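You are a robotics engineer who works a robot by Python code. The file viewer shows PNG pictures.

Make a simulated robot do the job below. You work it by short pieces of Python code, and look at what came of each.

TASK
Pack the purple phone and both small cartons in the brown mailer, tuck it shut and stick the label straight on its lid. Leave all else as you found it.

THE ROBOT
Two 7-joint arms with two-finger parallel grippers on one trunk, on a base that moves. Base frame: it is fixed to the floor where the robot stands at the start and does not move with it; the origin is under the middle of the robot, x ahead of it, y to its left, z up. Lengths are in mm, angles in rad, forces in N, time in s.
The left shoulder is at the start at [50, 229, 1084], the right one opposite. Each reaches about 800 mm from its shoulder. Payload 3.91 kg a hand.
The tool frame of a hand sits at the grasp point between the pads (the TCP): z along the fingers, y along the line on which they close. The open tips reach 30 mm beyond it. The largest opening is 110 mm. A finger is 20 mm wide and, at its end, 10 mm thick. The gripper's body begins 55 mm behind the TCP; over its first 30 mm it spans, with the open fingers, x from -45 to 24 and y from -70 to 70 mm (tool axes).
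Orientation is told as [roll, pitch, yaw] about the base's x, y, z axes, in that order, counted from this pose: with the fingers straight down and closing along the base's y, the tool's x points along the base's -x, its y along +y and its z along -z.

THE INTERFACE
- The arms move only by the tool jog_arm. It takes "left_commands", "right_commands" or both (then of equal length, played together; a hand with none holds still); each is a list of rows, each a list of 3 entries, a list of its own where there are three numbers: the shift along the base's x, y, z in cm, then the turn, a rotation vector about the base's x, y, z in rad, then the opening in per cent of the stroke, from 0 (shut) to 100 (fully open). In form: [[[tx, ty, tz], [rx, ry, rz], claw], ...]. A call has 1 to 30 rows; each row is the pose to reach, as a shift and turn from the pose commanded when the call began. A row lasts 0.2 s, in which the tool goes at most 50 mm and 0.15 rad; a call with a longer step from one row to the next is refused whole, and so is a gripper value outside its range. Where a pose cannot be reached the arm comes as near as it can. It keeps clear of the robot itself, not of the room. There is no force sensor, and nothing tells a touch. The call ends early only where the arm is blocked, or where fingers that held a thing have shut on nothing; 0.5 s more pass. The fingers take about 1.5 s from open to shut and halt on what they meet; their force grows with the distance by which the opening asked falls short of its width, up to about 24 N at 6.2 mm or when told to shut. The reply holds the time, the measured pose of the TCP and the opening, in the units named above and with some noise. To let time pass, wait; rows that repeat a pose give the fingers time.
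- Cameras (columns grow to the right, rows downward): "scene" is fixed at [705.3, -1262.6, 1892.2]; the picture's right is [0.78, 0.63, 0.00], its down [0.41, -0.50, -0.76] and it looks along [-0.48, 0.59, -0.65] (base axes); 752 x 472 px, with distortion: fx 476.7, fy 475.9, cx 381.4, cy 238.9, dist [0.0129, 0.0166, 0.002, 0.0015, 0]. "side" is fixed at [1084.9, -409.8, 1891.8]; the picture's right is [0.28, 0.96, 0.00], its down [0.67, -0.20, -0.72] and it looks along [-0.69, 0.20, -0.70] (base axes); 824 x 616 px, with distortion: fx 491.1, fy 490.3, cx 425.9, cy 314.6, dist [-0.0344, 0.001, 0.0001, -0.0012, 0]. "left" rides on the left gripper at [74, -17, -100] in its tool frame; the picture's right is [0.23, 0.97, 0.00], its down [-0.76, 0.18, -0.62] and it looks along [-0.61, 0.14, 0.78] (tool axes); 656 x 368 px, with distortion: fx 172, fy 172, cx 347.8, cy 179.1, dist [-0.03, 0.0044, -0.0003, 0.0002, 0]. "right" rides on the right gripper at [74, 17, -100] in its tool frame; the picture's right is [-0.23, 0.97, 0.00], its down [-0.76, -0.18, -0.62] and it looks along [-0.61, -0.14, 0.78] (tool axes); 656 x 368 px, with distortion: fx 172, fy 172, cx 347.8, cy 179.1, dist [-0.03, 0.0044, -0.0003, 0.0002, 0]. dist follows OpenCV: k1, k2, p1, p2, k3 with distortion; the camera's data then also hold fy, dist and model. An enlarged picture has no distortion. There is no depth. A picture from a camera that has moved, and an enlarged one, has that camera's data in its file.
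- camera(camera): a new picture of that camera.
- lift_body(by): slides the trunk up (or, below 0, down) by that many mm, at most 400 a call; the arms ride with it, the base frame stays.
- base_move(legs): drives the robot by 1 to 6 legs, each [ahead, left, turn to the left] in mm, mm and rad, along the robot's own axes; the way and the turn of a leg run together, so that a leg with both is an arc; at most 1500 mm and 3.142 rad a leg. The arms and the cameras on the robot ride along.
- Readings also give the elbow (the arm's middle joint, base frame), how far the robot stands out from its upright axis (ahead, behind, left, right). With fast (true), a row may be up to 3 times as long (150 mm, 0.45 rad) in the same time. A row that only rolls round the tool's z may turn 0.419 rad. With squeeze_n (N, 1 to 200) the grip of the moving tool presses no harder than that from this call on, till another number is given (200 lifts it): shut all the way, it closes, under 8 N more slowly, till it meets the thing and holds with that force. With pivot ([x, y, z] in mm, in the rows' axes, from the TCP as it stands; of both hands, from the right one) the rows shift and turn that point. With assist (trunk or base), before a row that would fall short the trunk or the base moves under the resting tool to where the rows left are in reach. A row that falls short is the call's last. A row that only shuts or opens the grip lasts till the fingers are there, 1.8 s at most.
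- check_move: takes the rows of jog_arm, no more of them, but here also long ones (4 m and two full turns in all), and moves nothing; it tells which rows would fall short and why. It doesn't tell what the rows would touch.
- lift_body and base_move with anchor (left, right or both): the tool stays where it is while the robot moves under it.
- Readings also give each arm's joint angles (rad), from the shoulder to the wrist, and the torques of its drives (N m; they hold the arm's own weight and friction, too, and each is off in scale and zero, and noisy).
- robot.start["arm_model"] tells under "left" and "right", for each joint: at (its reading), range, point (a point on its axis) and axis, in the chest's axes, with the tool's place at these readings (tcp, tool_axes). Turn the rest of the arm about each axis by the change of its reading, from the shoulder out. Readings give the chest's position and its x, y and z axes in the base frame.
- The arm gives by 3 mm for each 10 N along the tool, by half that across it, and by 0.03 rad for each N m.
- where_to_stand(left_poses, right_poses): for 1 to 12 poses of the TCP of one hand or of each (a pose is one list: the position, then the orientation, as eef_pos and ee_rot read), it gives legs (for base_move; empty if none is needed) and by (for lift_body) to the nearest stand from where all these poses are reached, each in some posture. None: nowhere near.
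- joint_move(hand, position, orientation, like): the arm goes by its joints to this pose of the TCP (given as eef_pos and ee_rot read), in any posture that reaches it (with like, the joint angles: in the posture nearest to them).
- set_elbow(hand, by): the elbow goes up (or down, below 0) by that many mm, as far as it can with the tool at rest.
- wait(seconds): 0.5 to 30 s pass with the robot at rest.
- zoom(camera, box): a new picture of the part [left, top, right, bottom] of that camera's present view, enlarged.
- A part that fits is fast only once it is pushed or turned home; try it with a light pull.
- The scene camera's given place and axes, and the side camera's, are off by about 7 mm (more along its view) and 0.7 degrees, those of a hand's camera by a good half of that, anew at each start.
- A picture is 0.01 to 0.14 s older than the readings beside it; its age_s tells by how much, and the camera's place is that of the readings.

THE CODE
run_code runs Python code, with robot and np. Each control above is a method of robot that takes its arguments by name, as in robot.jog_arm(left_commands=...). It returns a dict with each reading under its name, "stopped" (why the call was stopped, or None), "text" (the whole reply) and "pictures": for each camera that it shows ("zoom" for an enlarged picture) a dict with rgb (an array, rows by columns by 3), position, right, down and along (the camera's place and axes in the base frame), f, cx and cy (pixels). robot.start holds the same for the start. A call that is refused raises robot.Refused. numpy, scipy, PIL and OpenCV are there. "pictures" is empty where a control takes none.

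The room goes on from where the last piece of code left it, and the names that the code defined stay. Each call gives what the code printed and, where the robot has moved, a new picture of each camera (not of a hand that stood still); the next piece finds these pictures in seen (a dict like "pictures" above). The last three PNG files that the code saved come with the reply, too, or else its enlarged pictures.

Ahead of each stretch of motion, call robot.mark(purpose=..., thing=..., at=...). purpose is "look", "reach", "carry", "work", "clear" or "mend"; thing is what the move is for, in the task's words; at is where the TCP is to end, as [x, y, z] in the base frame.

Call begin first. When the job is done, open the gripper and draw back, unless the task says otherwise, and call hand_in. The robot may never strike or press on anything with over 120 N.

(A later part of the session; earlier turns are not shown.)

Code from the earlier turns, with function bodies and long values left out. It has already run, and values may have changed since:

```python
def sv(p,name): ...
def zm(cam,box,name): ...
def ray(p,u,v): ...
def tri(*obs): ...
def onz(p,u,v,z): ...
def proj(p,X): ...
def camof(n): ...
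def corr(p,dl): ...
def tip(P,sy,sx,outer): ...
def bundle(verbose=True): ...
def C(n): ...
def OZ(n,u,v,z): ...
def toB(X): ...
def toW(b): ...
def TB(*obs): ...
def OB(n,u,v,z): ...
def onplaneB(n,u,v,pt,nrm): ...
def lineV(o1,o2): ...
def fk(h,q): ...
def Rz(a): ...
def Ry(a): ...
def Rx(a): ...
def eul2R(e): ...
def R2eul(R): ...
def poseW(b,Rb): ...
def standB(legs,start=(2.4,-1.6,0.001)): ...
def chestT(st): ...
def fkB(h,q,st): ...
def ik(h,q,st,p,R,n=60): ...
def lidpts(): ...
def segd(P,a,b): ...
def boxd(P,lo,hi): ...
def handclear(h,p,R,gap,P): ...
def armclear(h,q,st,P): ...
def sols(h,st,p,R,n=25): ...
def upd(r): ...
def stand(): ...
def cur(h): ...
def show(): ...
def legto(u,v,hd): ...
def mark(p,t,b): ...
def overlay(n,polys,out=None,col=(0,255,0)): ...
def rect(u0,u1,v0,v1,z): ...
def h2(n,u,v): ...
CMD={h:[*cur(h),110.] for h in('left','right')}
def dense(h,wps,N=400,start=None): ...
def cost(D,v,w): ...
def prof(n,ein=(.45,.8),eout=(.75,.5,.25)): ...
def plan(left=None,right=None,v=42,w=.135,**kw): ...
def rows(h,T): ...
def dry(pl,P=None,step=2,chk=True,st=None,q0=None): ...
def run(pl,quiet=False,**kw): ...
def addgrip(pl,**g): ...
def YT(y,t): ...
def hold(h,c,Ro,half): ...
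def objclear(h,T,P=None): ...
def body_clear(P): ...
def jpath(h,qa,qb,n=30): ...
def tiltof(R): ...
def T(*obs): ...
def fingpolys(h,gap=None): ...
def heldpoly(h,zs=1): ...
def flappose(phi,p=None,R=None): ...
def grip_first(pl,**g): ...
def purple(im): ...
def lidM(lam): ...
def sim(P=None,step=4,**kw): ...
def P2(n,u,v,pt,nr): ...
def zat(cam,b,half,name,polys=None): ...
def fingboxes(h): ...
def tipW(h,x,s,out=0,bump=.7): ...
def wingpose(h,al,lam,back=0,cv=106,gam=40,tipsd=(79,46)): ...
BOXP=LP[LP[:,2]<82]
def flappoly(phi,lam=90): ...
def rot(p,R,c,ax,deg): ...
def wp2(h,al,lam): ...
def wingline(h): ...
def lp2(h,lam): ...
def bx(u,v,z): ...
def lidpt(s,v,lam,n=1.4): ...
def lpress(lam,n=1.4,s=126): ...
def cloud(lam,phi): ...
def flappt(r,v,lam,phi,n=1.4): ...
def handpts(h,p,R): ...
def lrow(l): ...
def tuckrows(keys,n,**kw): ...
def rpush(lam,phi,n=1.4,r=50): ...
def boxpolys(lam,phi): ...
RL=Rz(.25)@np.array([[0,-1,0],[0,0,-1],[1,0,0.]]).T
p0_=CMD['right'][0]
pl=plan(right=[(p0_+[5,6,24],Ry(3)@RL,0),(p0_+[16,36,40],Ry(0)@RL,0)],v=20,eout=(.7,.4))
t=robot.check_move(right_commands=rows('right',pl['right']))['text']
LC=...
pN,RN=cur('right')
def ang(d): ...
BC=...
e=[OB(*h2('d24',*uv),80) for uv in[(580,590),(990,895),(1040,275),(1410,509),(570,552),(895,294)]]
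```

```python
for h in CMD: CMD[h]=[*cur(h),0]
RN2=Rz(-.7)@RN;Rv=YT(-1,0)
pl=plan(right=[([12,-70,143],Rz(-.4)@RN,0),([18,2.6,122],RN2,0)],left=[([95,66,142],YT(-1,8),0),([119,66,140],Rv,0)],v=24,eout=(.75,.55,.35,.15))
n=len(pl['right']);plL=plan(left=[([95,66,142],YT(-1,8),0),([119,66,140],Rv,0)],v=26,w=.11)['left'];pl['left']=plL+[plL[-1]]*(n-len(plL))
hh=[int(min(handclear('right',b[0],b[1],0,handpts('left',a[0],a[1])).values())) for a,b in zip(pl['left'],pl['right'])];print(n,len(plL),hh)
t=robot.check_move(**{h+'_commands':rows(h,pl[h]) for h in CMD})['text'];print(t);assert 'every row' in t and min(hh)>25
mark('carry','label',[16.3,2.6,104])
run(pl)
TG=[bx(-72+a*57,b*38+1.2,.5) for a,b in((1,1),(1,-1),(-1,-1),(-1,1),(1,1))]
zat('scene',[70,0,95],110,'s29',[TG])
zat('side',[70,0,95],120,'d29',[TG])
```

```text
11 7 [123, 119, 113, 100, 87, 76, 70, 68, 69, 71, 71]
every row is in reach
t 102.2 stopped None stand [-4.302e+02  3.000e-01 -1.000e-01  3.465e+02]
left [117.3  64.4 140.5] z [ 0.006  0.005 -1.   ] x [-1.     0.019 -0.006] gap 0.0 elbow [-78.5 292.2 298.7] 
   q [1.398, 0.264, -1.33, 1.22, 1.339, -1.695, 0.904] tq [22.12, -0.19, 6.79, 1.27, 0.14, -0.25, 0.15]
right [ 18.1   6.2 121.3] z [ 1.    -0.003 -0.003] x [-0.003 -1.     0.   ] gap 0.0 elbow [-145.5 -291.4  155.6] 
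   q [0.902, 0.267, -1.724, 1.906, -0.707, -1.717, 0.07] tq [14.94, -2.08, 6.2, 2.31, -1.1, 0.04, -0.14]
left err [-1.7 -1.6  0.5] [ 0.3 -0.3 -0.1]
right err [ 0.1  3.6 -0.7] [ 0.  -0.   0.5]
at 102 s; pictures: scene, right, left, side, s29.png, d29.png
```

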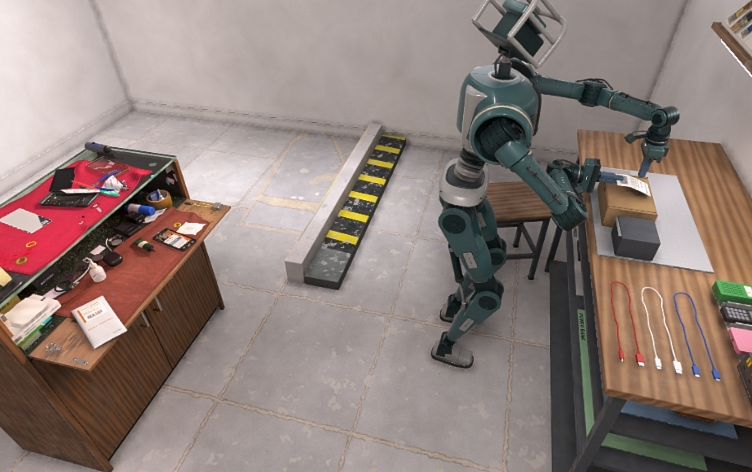

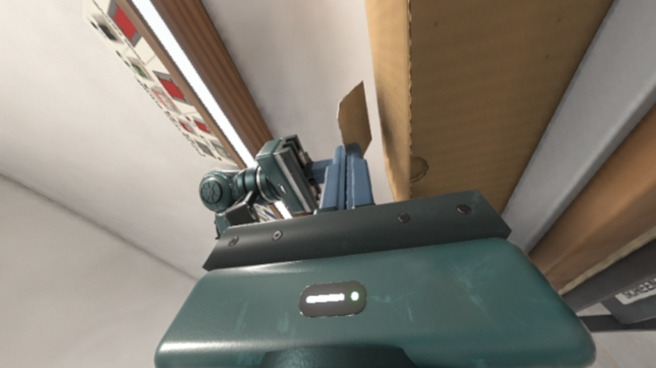

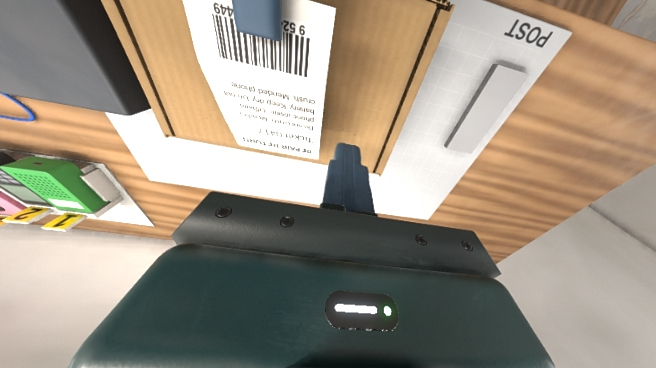

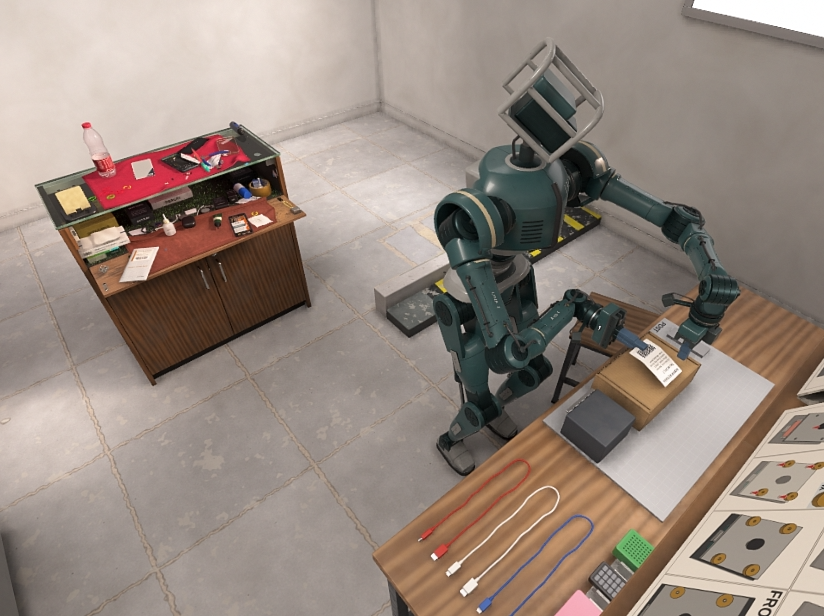

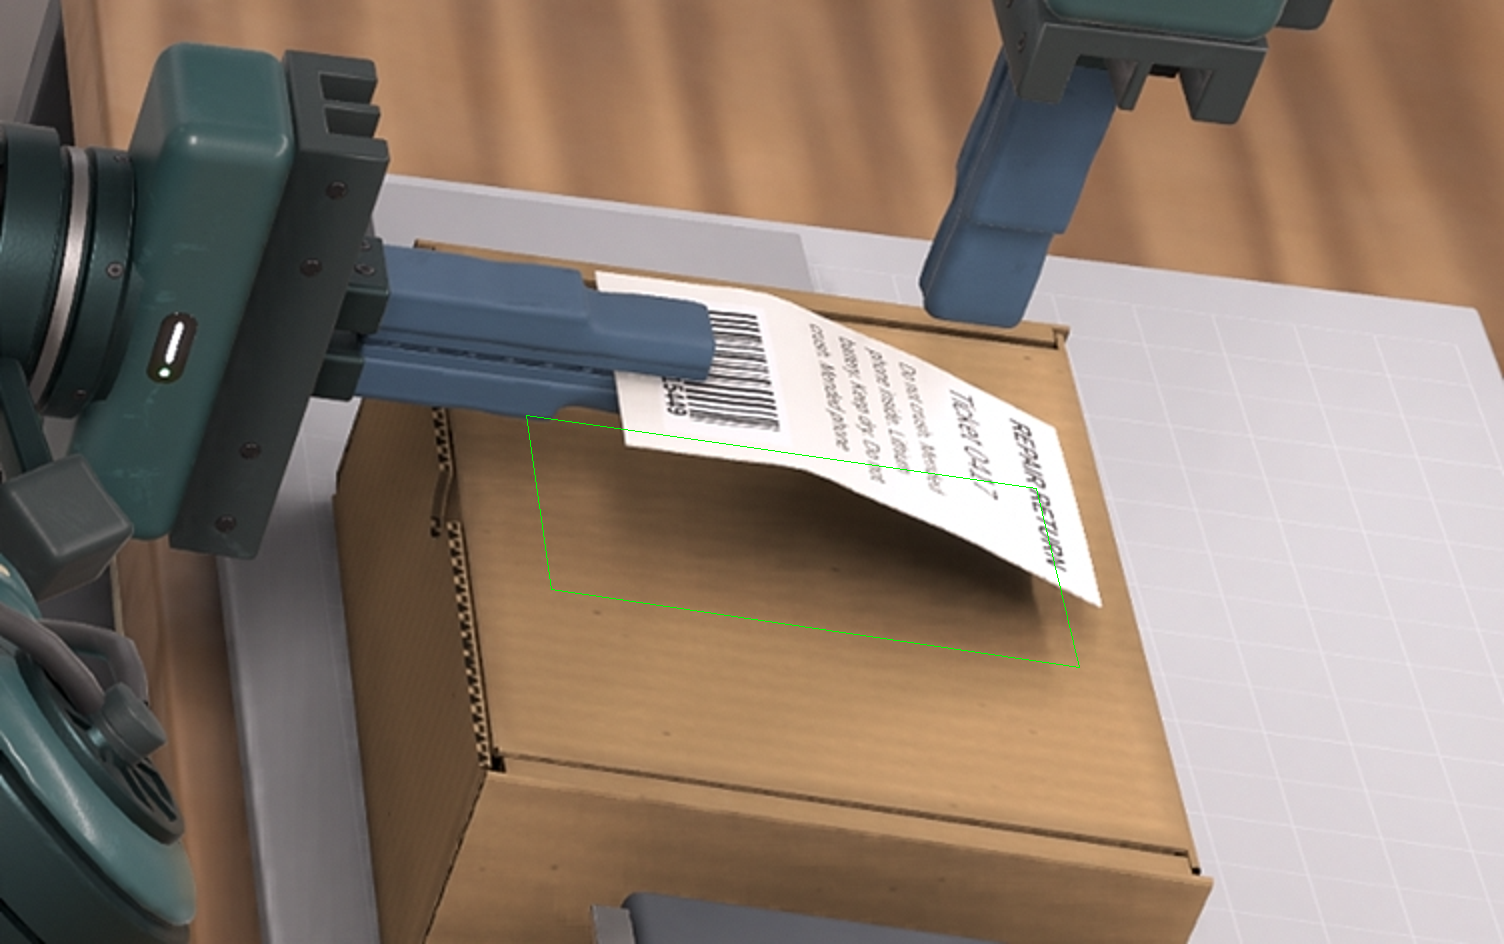

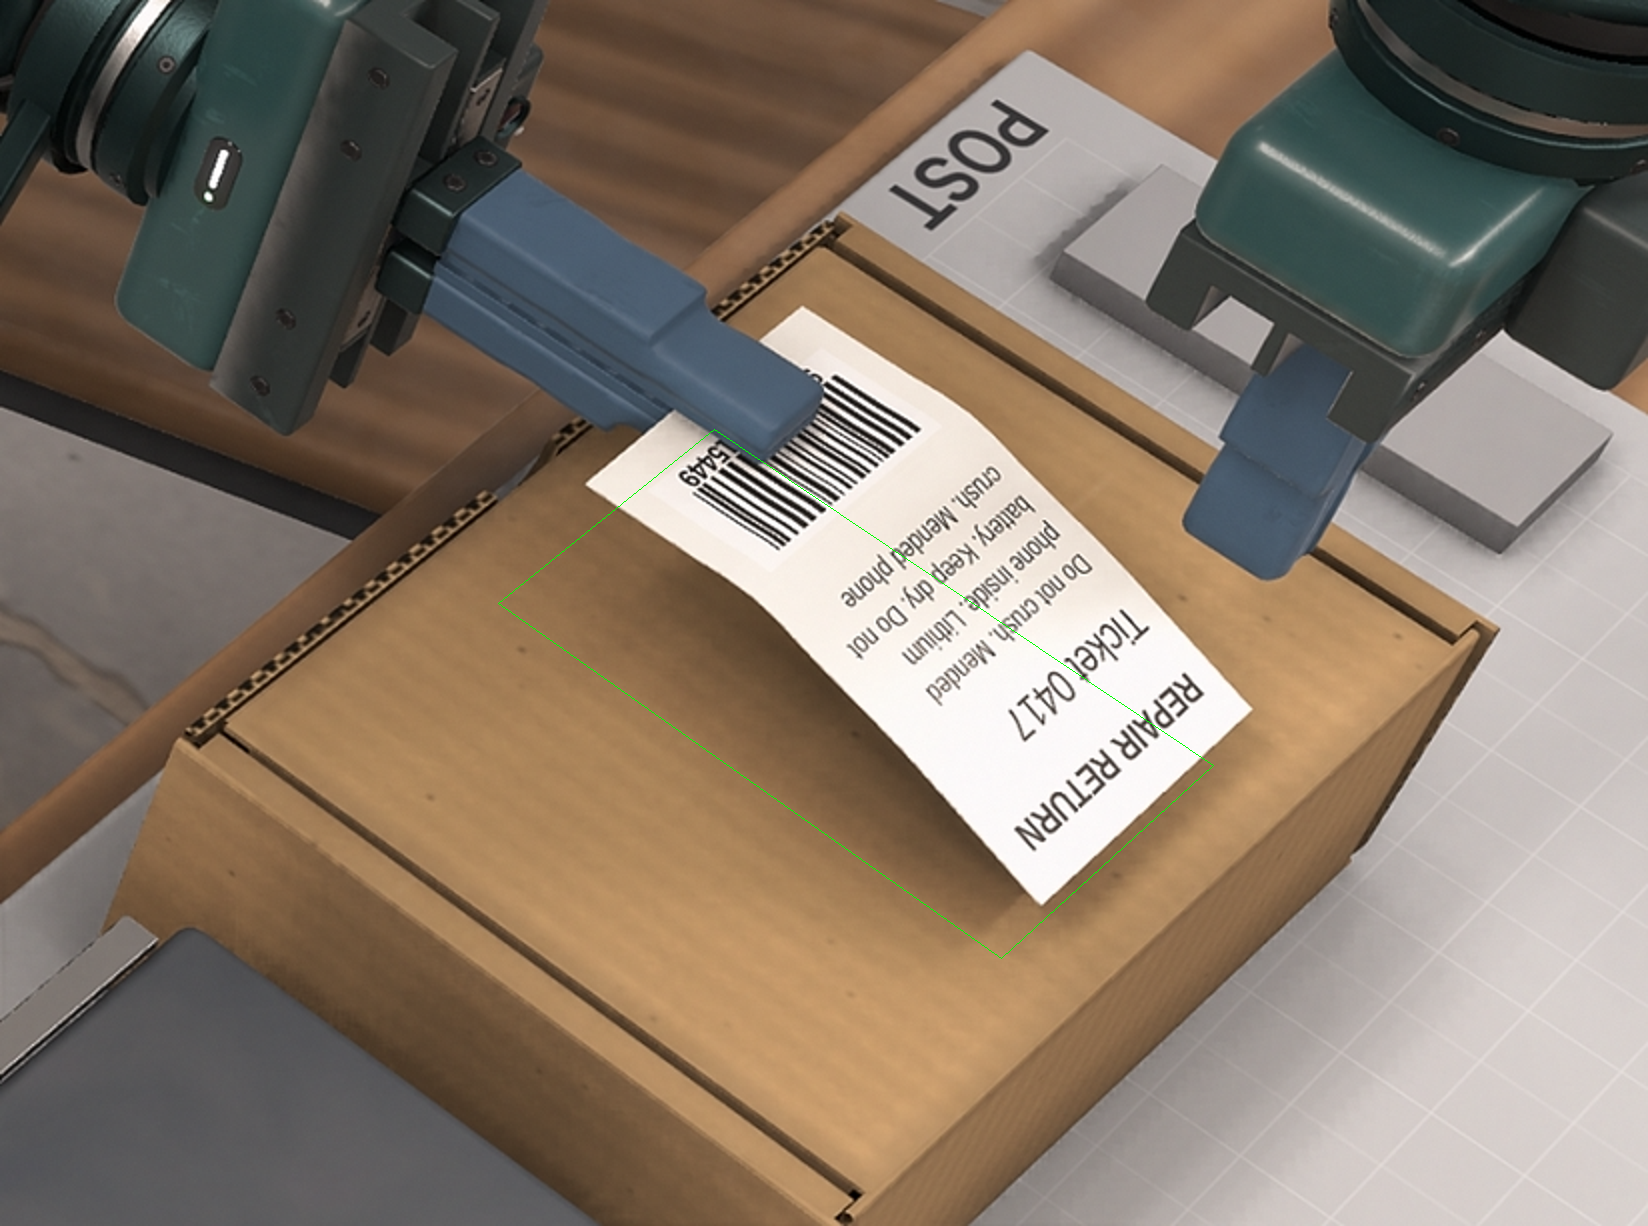

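```python
def labm(s,d,prs):
    L=np.array([TB(h2(s,*a),h2(d,*b))[0] for a,b in prs]);y=[ang(L[3]-L[0]),ang(L[2]-L[1]),ang(L[0]-L[1])-90,ang(L[3]-L[2])-90];print(L,'yaw',np.round(y,2));return L,np.average(y,weights=[2,2,1,1])
L,y=labm('s29','d29',[((595,271),(802,306)),((625,445),(586,483)),((1102,607),(1042,905)),((1055,427),(1253,709))])
dy=np.clip(-.95-y,-1,1);dv=.3-(L[2,1]+L[3,1])/2-121*np.radians(dy);print(dy,dv);assert abs(dv)<6
for h in CMD: CMD[h]=[*cur(h),0]
p0_,R0_=CMD['right'][:2];R1_=Rz(dy)@R0_
pl=plan(right=[([p0_[0],p0_[1]+dv,117],Ry(2)@R1_,0),([p0_[0]-1.7,p0_[1]+dv,104],Ry(8)@R1_,0)],left=[([119,20,138],Rv,0),([119,1,128],Rv,0)],v=14,eout=(.7,.5,.3))
mark('carry','label',pl['right'][-1][0])
run(pl)
zat('scene',[70,0,95],110,'s30',[TG])
zat('side',[70,0,95],120,'d30',[TG])
zm('right',[260,40,460,200],'r30')
```

```text
[[ 28.9  43.2 120.6]
 [ 28.1 -32.5 120. ]
 [138.1 -33.7  95.2]
 [138.7  42.6  95.5]] yaw [-0.31 -0.63 -0.61 -0.45]
-0.46129238762834507 -3.1758204116014297
t 104.0 stopped None stand [-4.303e+02  4.000e-01 -1.000e-01  3.466e+02]
left [117.6   2.9 127.3] z [-0.007  0.002 -1.   ] x [-1.     0.017  0.007] gap 0.0 elbow [-73.8 232.5 296.5] 
   q [1.391, 0.073, -1.339, 1.04, 1.307, -1.67, 0.918] tq [21.09, -1.64, 6.1, 1.38, 0.07, -0.09, 0.13]
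right [ 17.1   1.6 103.1] z [ 0.99  -0.019 -0.136] x [-0.019 -1.     0.002] gap 0.0 elbow [-149.1 -293.8  148.4] 
   q [0.873, 0.276, -1.674, 1.929, -0.592, -1.709, 0.037] tq [13.82, -2.63, 6.31, 2.39, -1.14, 0.08, -0.14]
left err [-1.4  1.9 -0.7] [0.1 0.4 0. ]
right err [ 0.7 -1.4 -0.9] [-0.  -0.3 -0.5]
at 104 s; pictures: scene, right, left, side, s30.png, d30.png, r30.png
```

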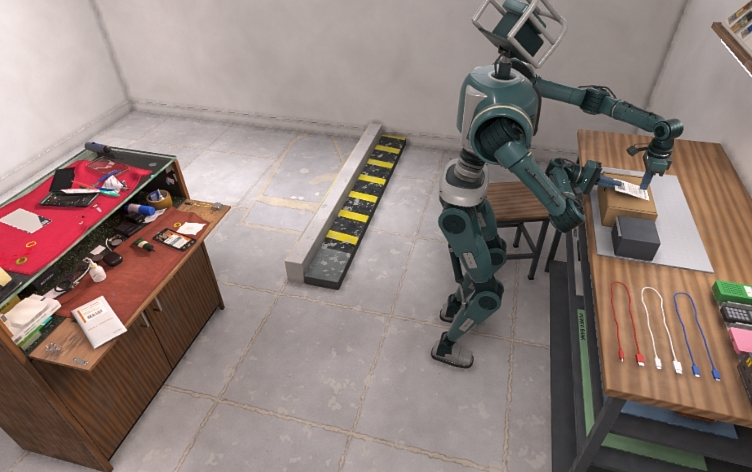

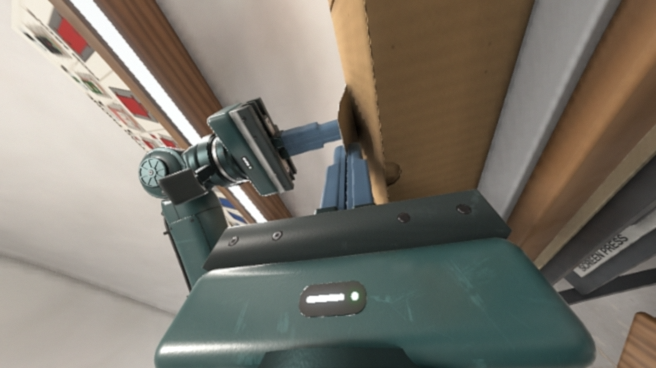

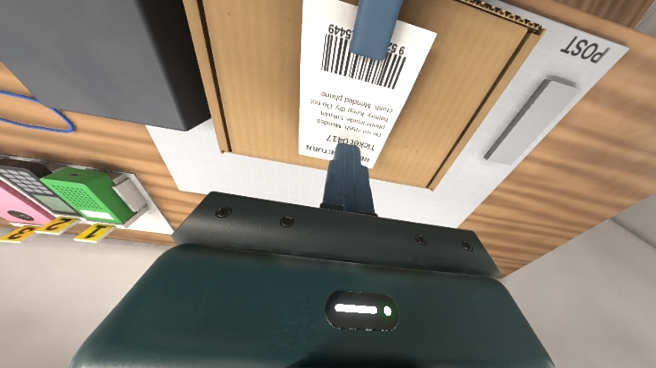

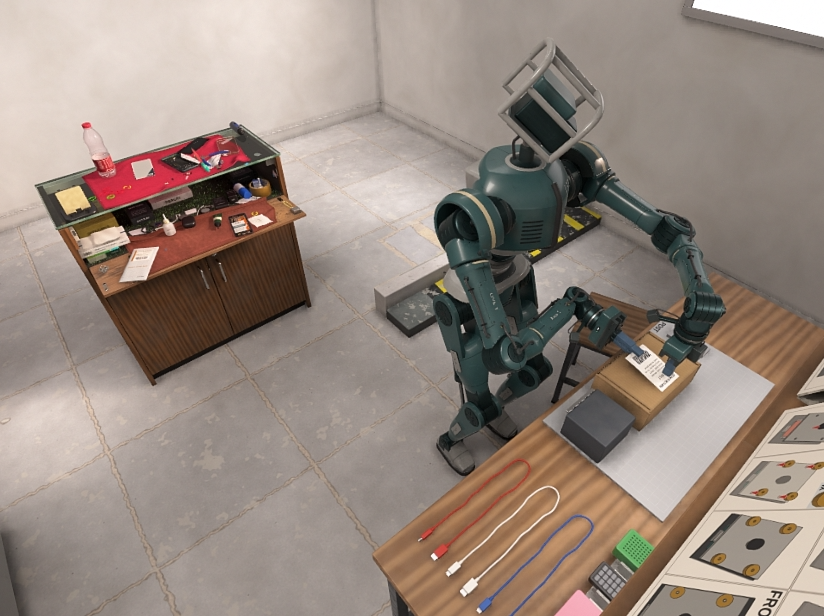

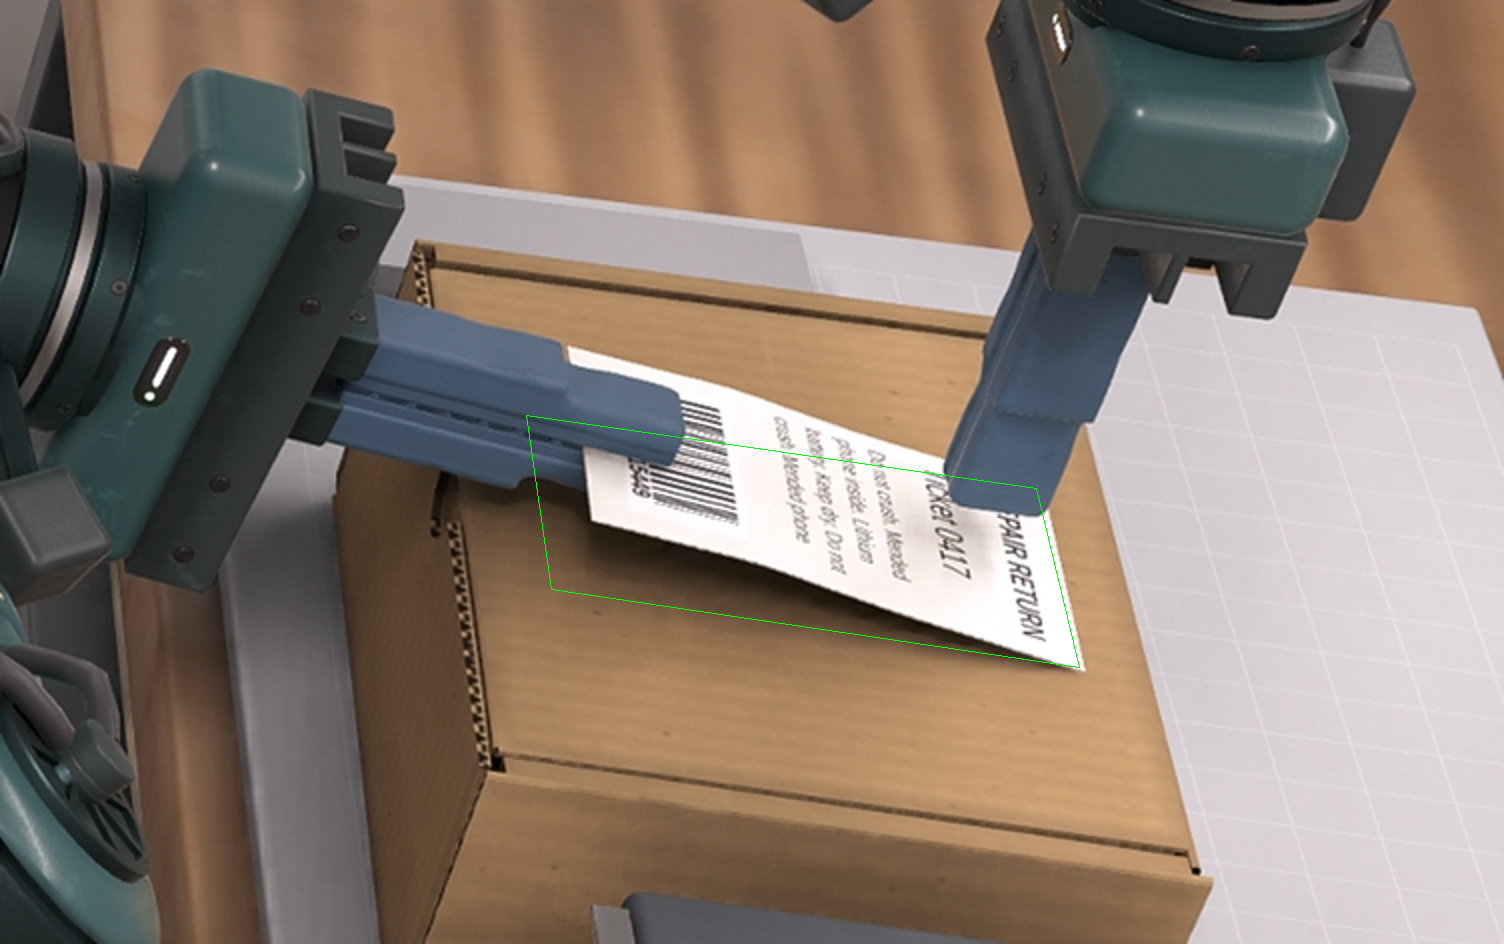

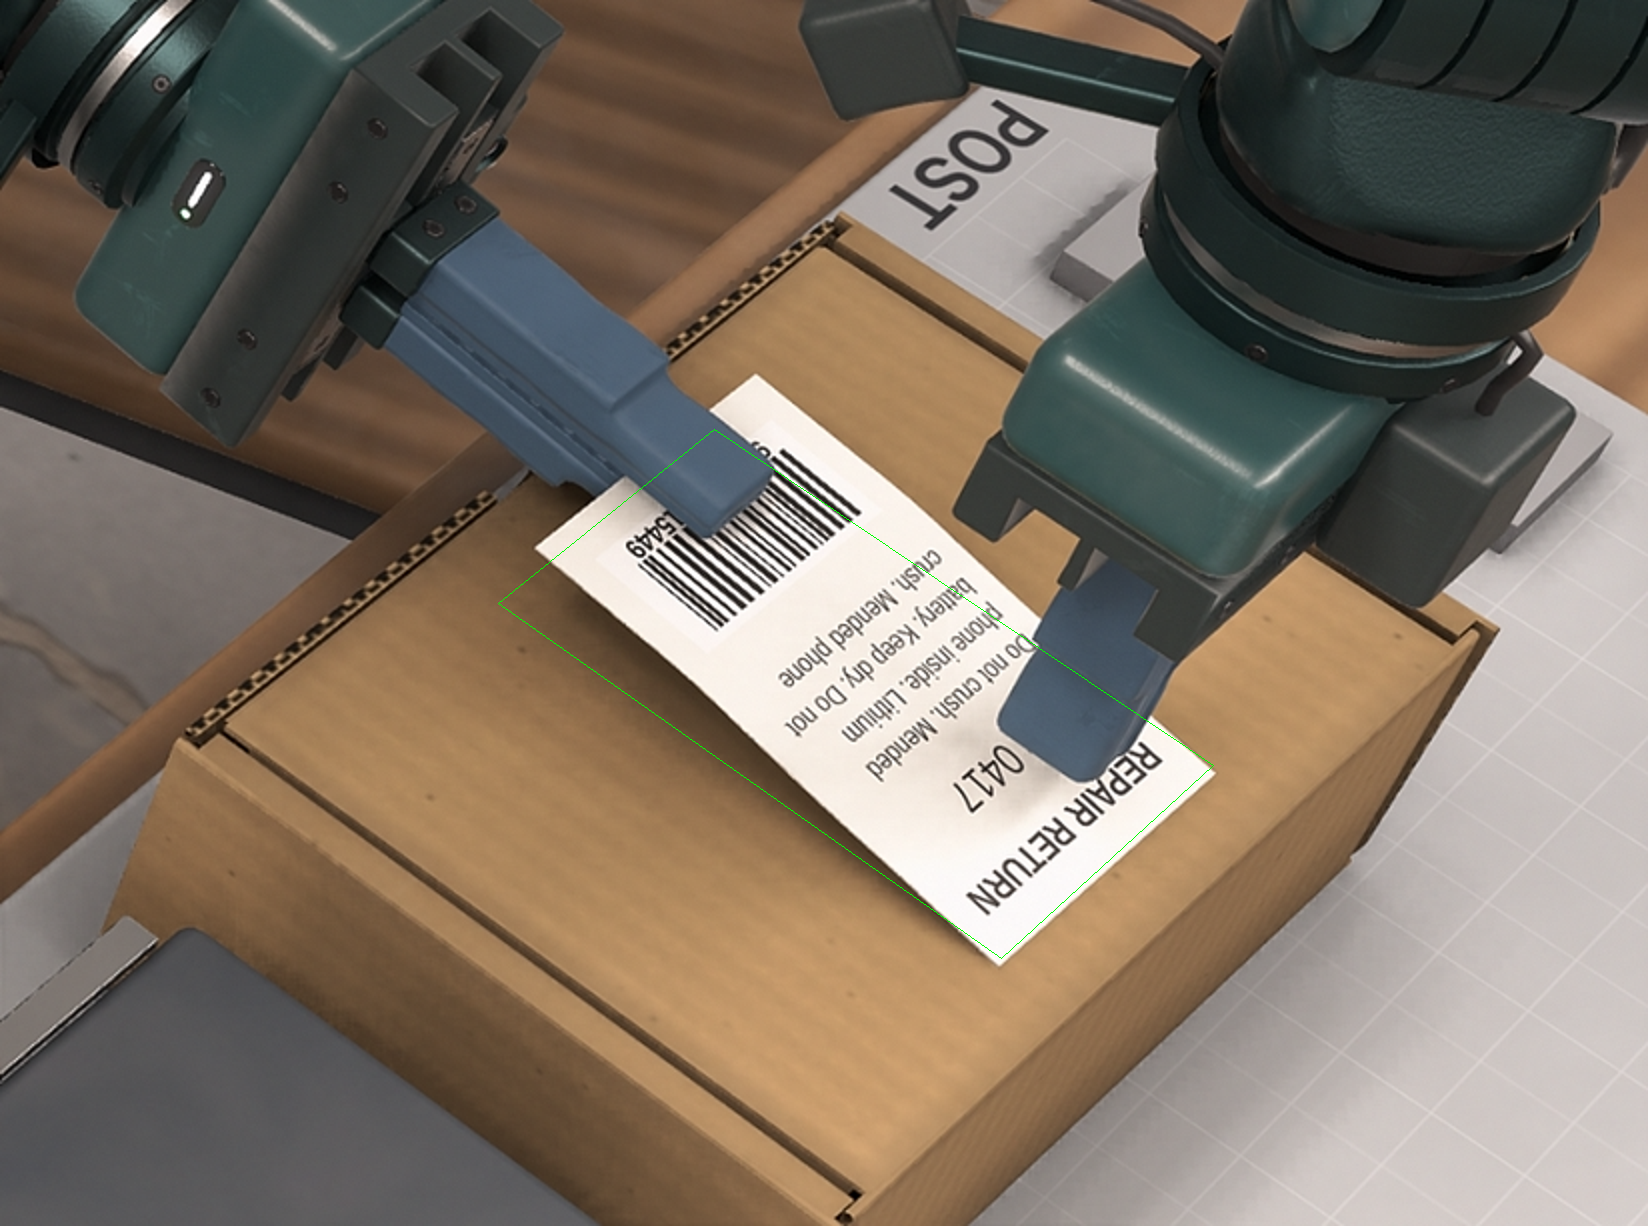

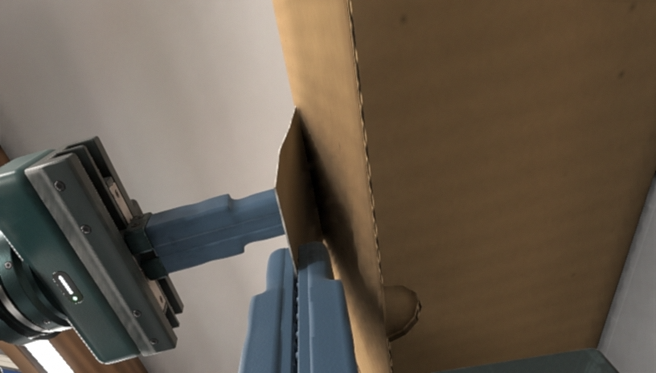

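```python
q=[TB(h2('s30',*a),h2('d30',*b))[0] for a,b in[((568,346),(756,373)),((593,521),(535,547)),((1086,671),(999,966))]];print(q,ang(q[2]-q[1]),ang(q[0]-q[1])-90)
assert abs(ang(q[2]-q[1])+.95)<1.2
p0_,R0_=CMD['right'][:2]
pl=plan(left=[([120,0,110.7],Rv,0)],right=[(p0_+[1.5,0,0],R0_,0)],v=6,ein=(.8,),eout=(.7,.4,.2))
mark('work','label',[120,0,110.7])
run(pl)
zat('scene',[70,0,95],110,'s31',[TG])
zat('side',[70,0,95],120,'d31',[TG])
zm('right',[260,40,460,200],'r31')
```

```text
[array([ 27.8,  38.7, 102.3]), array([ 26. , -37.8, 102.2]), array([138.1, -40.5,  81.9])] -1.3797386317061495 -1.3478872801985915
t 105.3 stopped None stand [-4.294e+02  7.000e-01 -1.000e-01  3.472e+02]
left [120.6   3.5 111. ] z [-0.007  0.002 -1.   ] x [-1.     0.017  0.007] gap 0.0 elbow [-76.4 230.6 290.8] 
   q [1.377, 0.066, -1.374, 1.019, 1.312, -1.628, 0.911] tq [21.37, -1.83, 5.97, 1.19, 0.02, -0.2, 0.14]
right [ 17.7   2.  104.1] z [ 0.99  -0.019 -0.136] x [-0.019 -1.     0.002] gap 0.0 elbow [-150.  -294.9  149.1] 
   q [0.873, 0.276, -1.672, 1.925, -0.592, -1.705, 0.038] tq [13.4, -2.33, 6.06, 2.79, -1.28, 0.11, -0.14]
left err [0.6 3.5 0.3] [0.1 0.4 0. ]
right err [-0.2 -1.   0.1] [-0.  -0.3 -0.5]
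at 105 s; pictures: scene, left, side, s31.png, d31.png, r31.png
```

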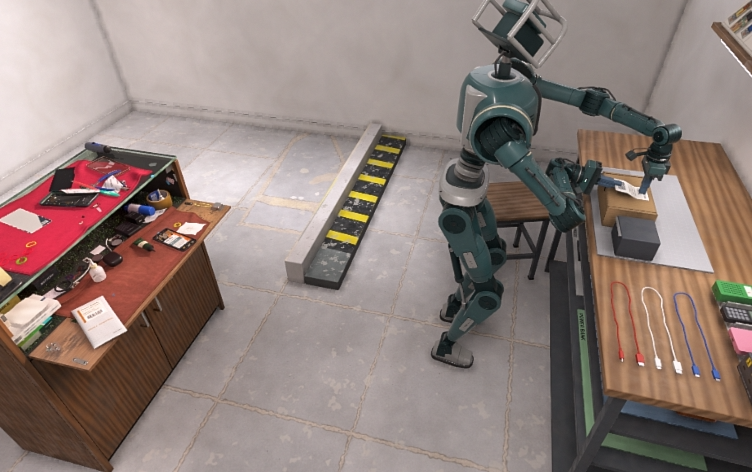

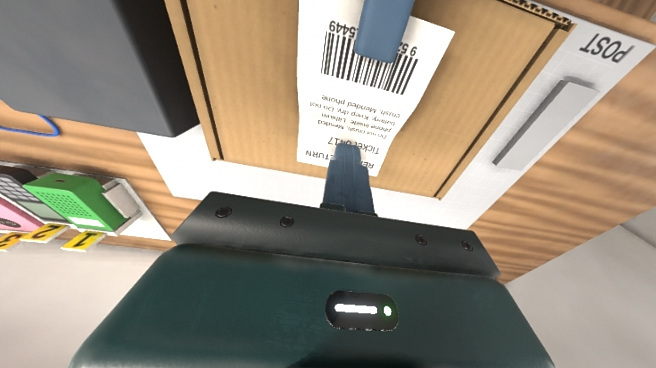

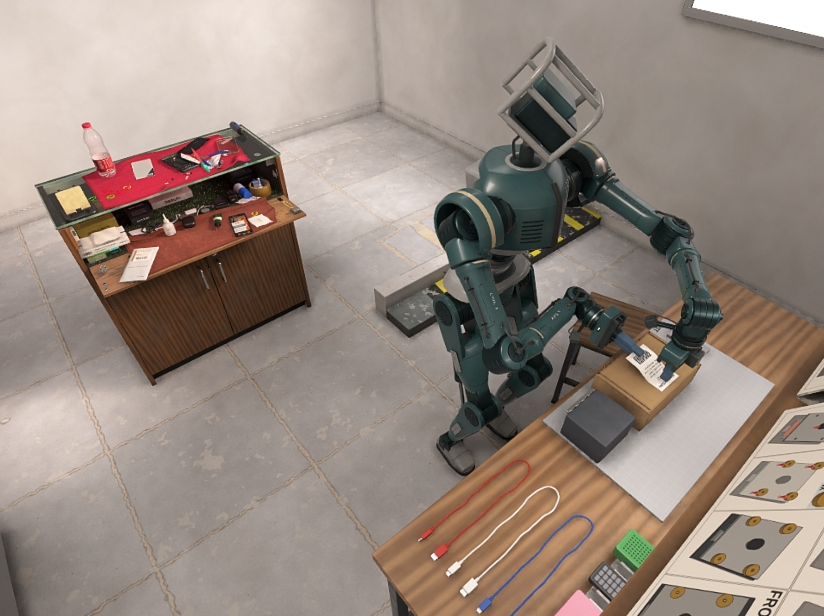

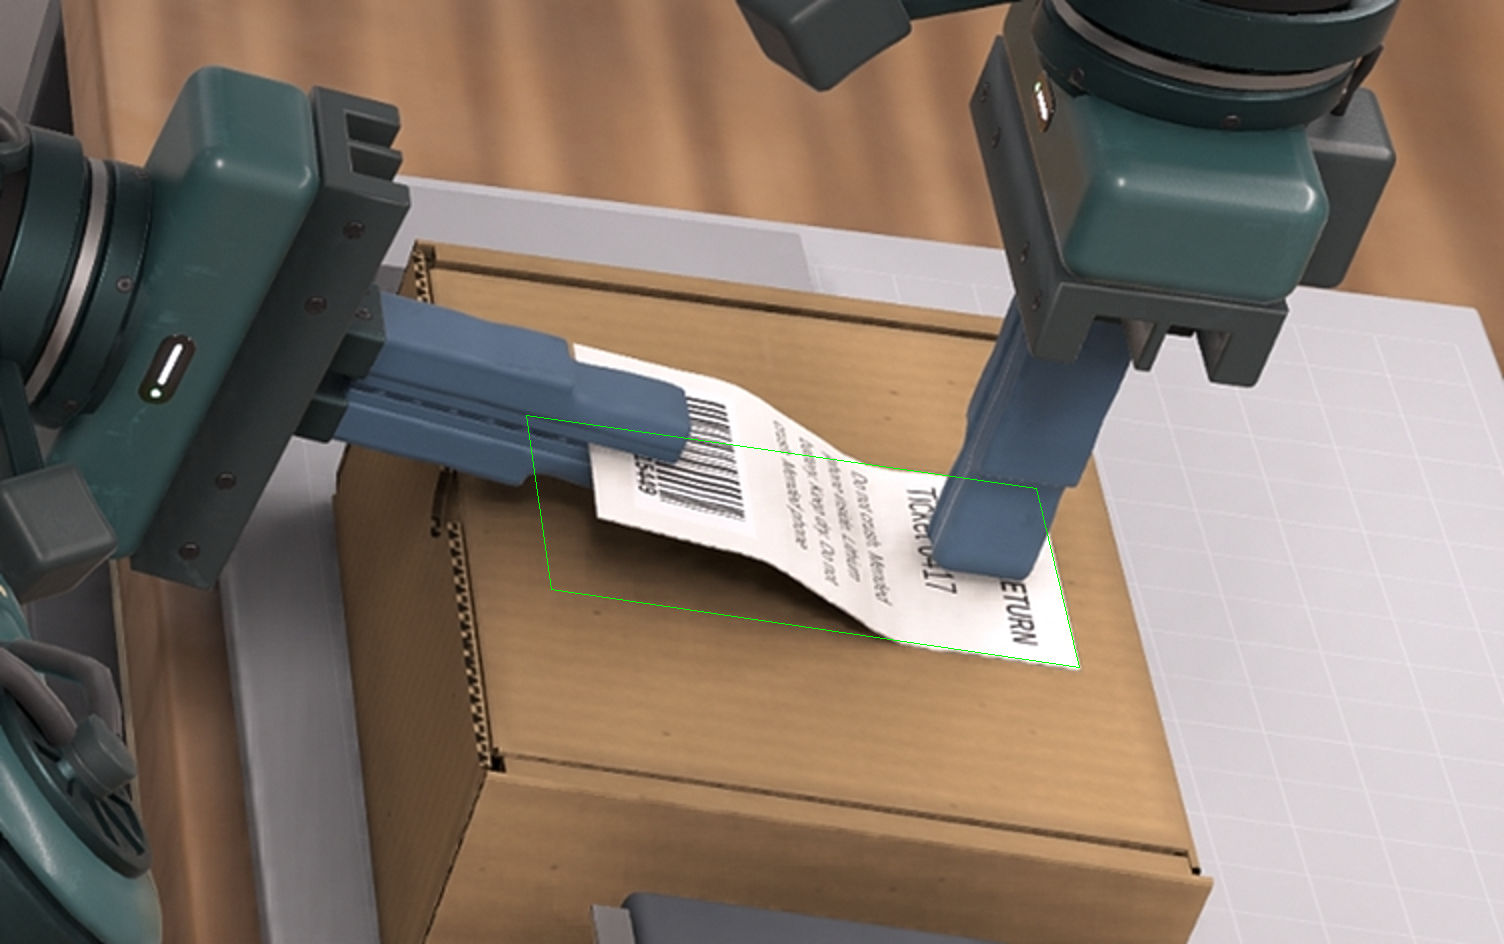

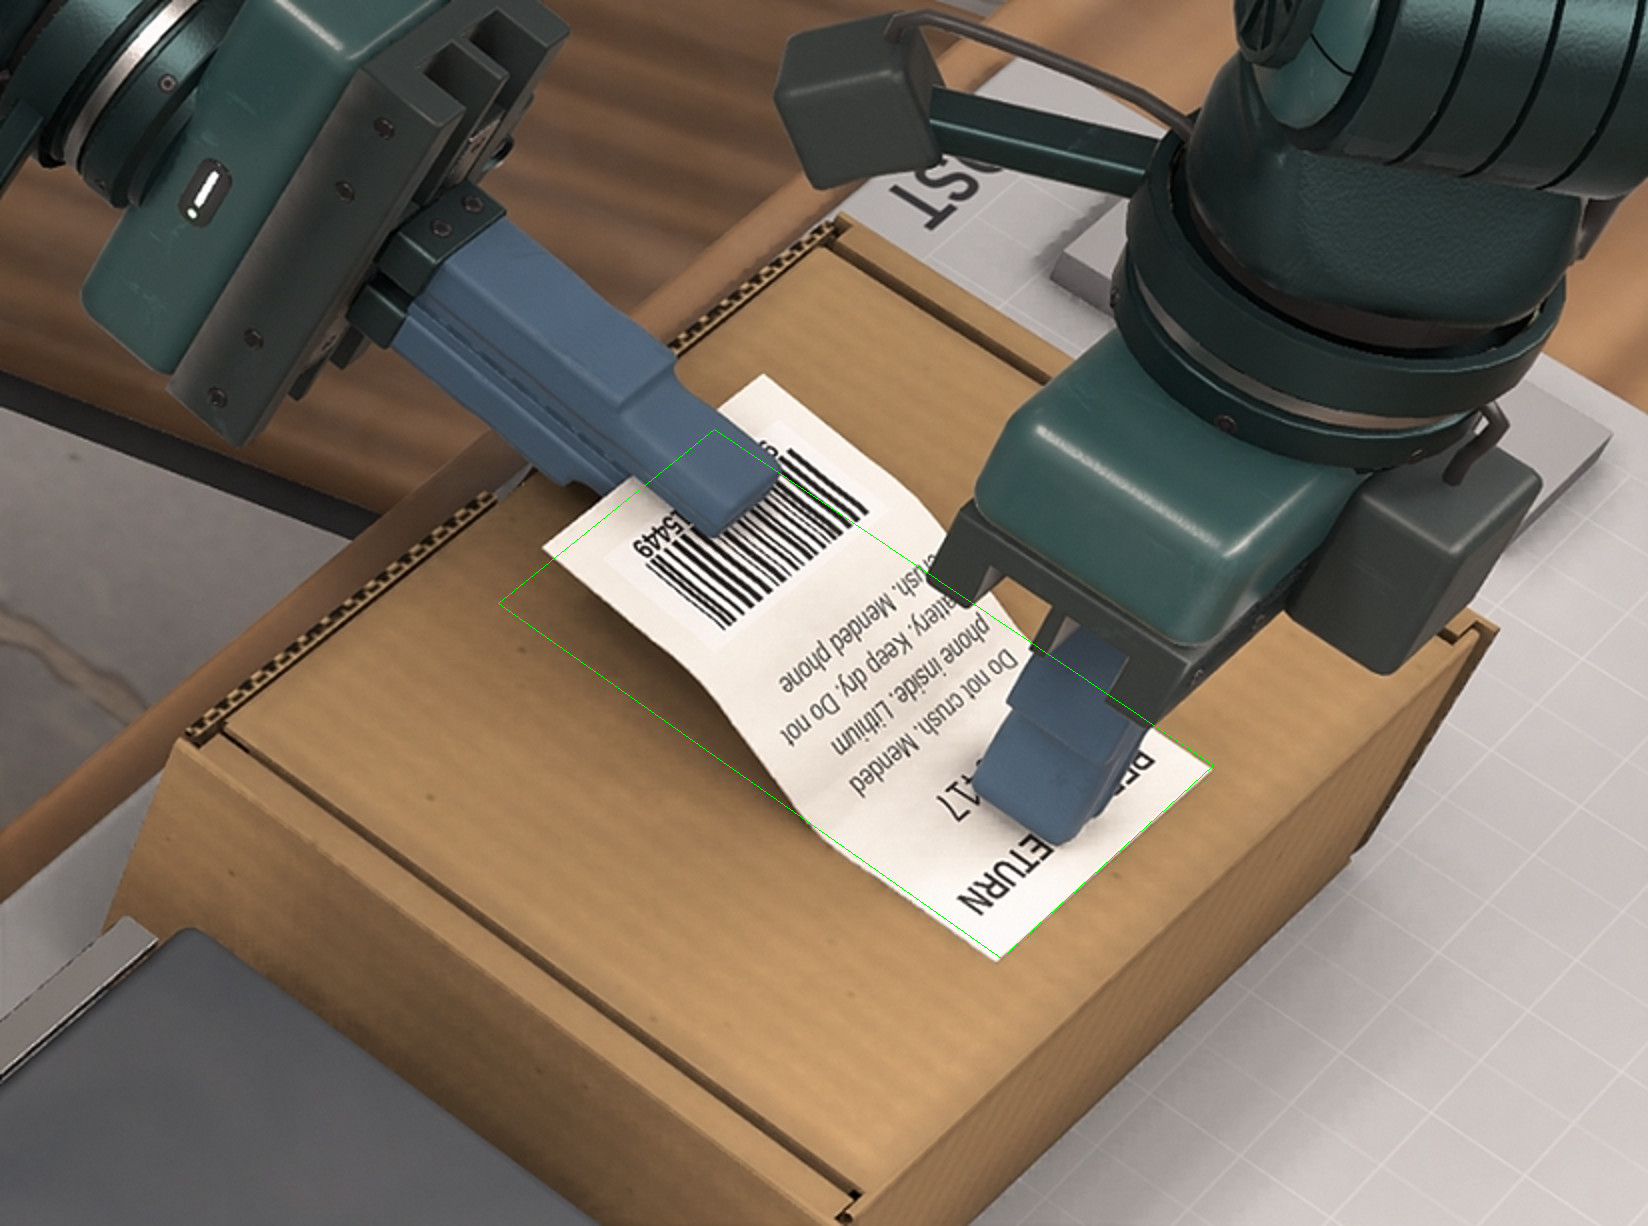

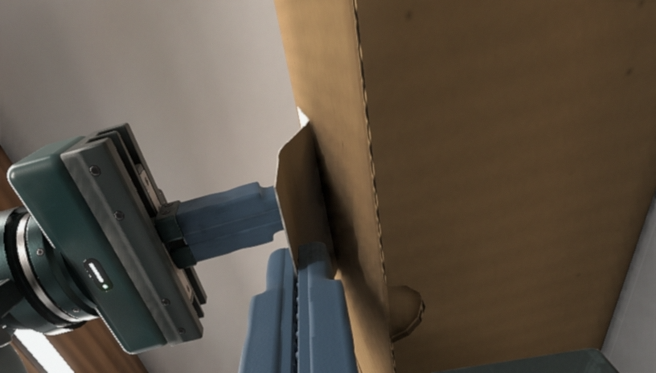

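```python
show()
print(CMD)
zat('scene',[80,0,85],110,'s1',[TG])
zat('side',[80,0,85],110,'d1',[TG])
```

```text
t 105.3 stopped None stand [-4.294e+02  7.000e-01 -1.000e-01  3.472e+02]
left [120.6   3.5 111. ] z [-0.007  0.002 -1.   ] x [-1.     0.017  0.007] gap 0.0 elbow [-76.4 230.6 290.8] 
   q [1.377, 0.066, -1.374, 1.019, 1.312, -1.628, 0.911] tq [21.37, -1.83, 5.97, 1.19, 0.02, -0.2, 0.14]
right [ 17.7   2.  104.1] z [ 0.99  -0.019 -0.136] x [-0.019 -1.     0.002] gap 0.0 elbow [-150.  -294.9  149.1] 
   q [0.873, 0.276, -1.672, 1.925, -0.592, -1.705, 0.038] tq [13.4, -2.33, 6.06, 2.79, -1.28, 0.11, -0.14]
{'left': [array([120. ,   0. , 110.7]), array([[-0.9998477 ,  0.01745241,  0.        ],
       [ 0.01745241,  0.9998477 ,  0.        ],
       [ 0.        ,  0.        , -1.        ]]), 0.0], 'right': [array([ 17.85390937,   3.05927031, 104.        ]), array([[-1.09815917e-02, -1.41941496e-01,  9.89814132e-01],
       [-9.99938509e-01,  3.10098649e-05, -1.10894707e-02],
       [ 1.54336206e-03, -9.89875048e-01, -1.41933109e-01]]), 0.0]}
at 105 s; pictures: s1.png, d1.png
```

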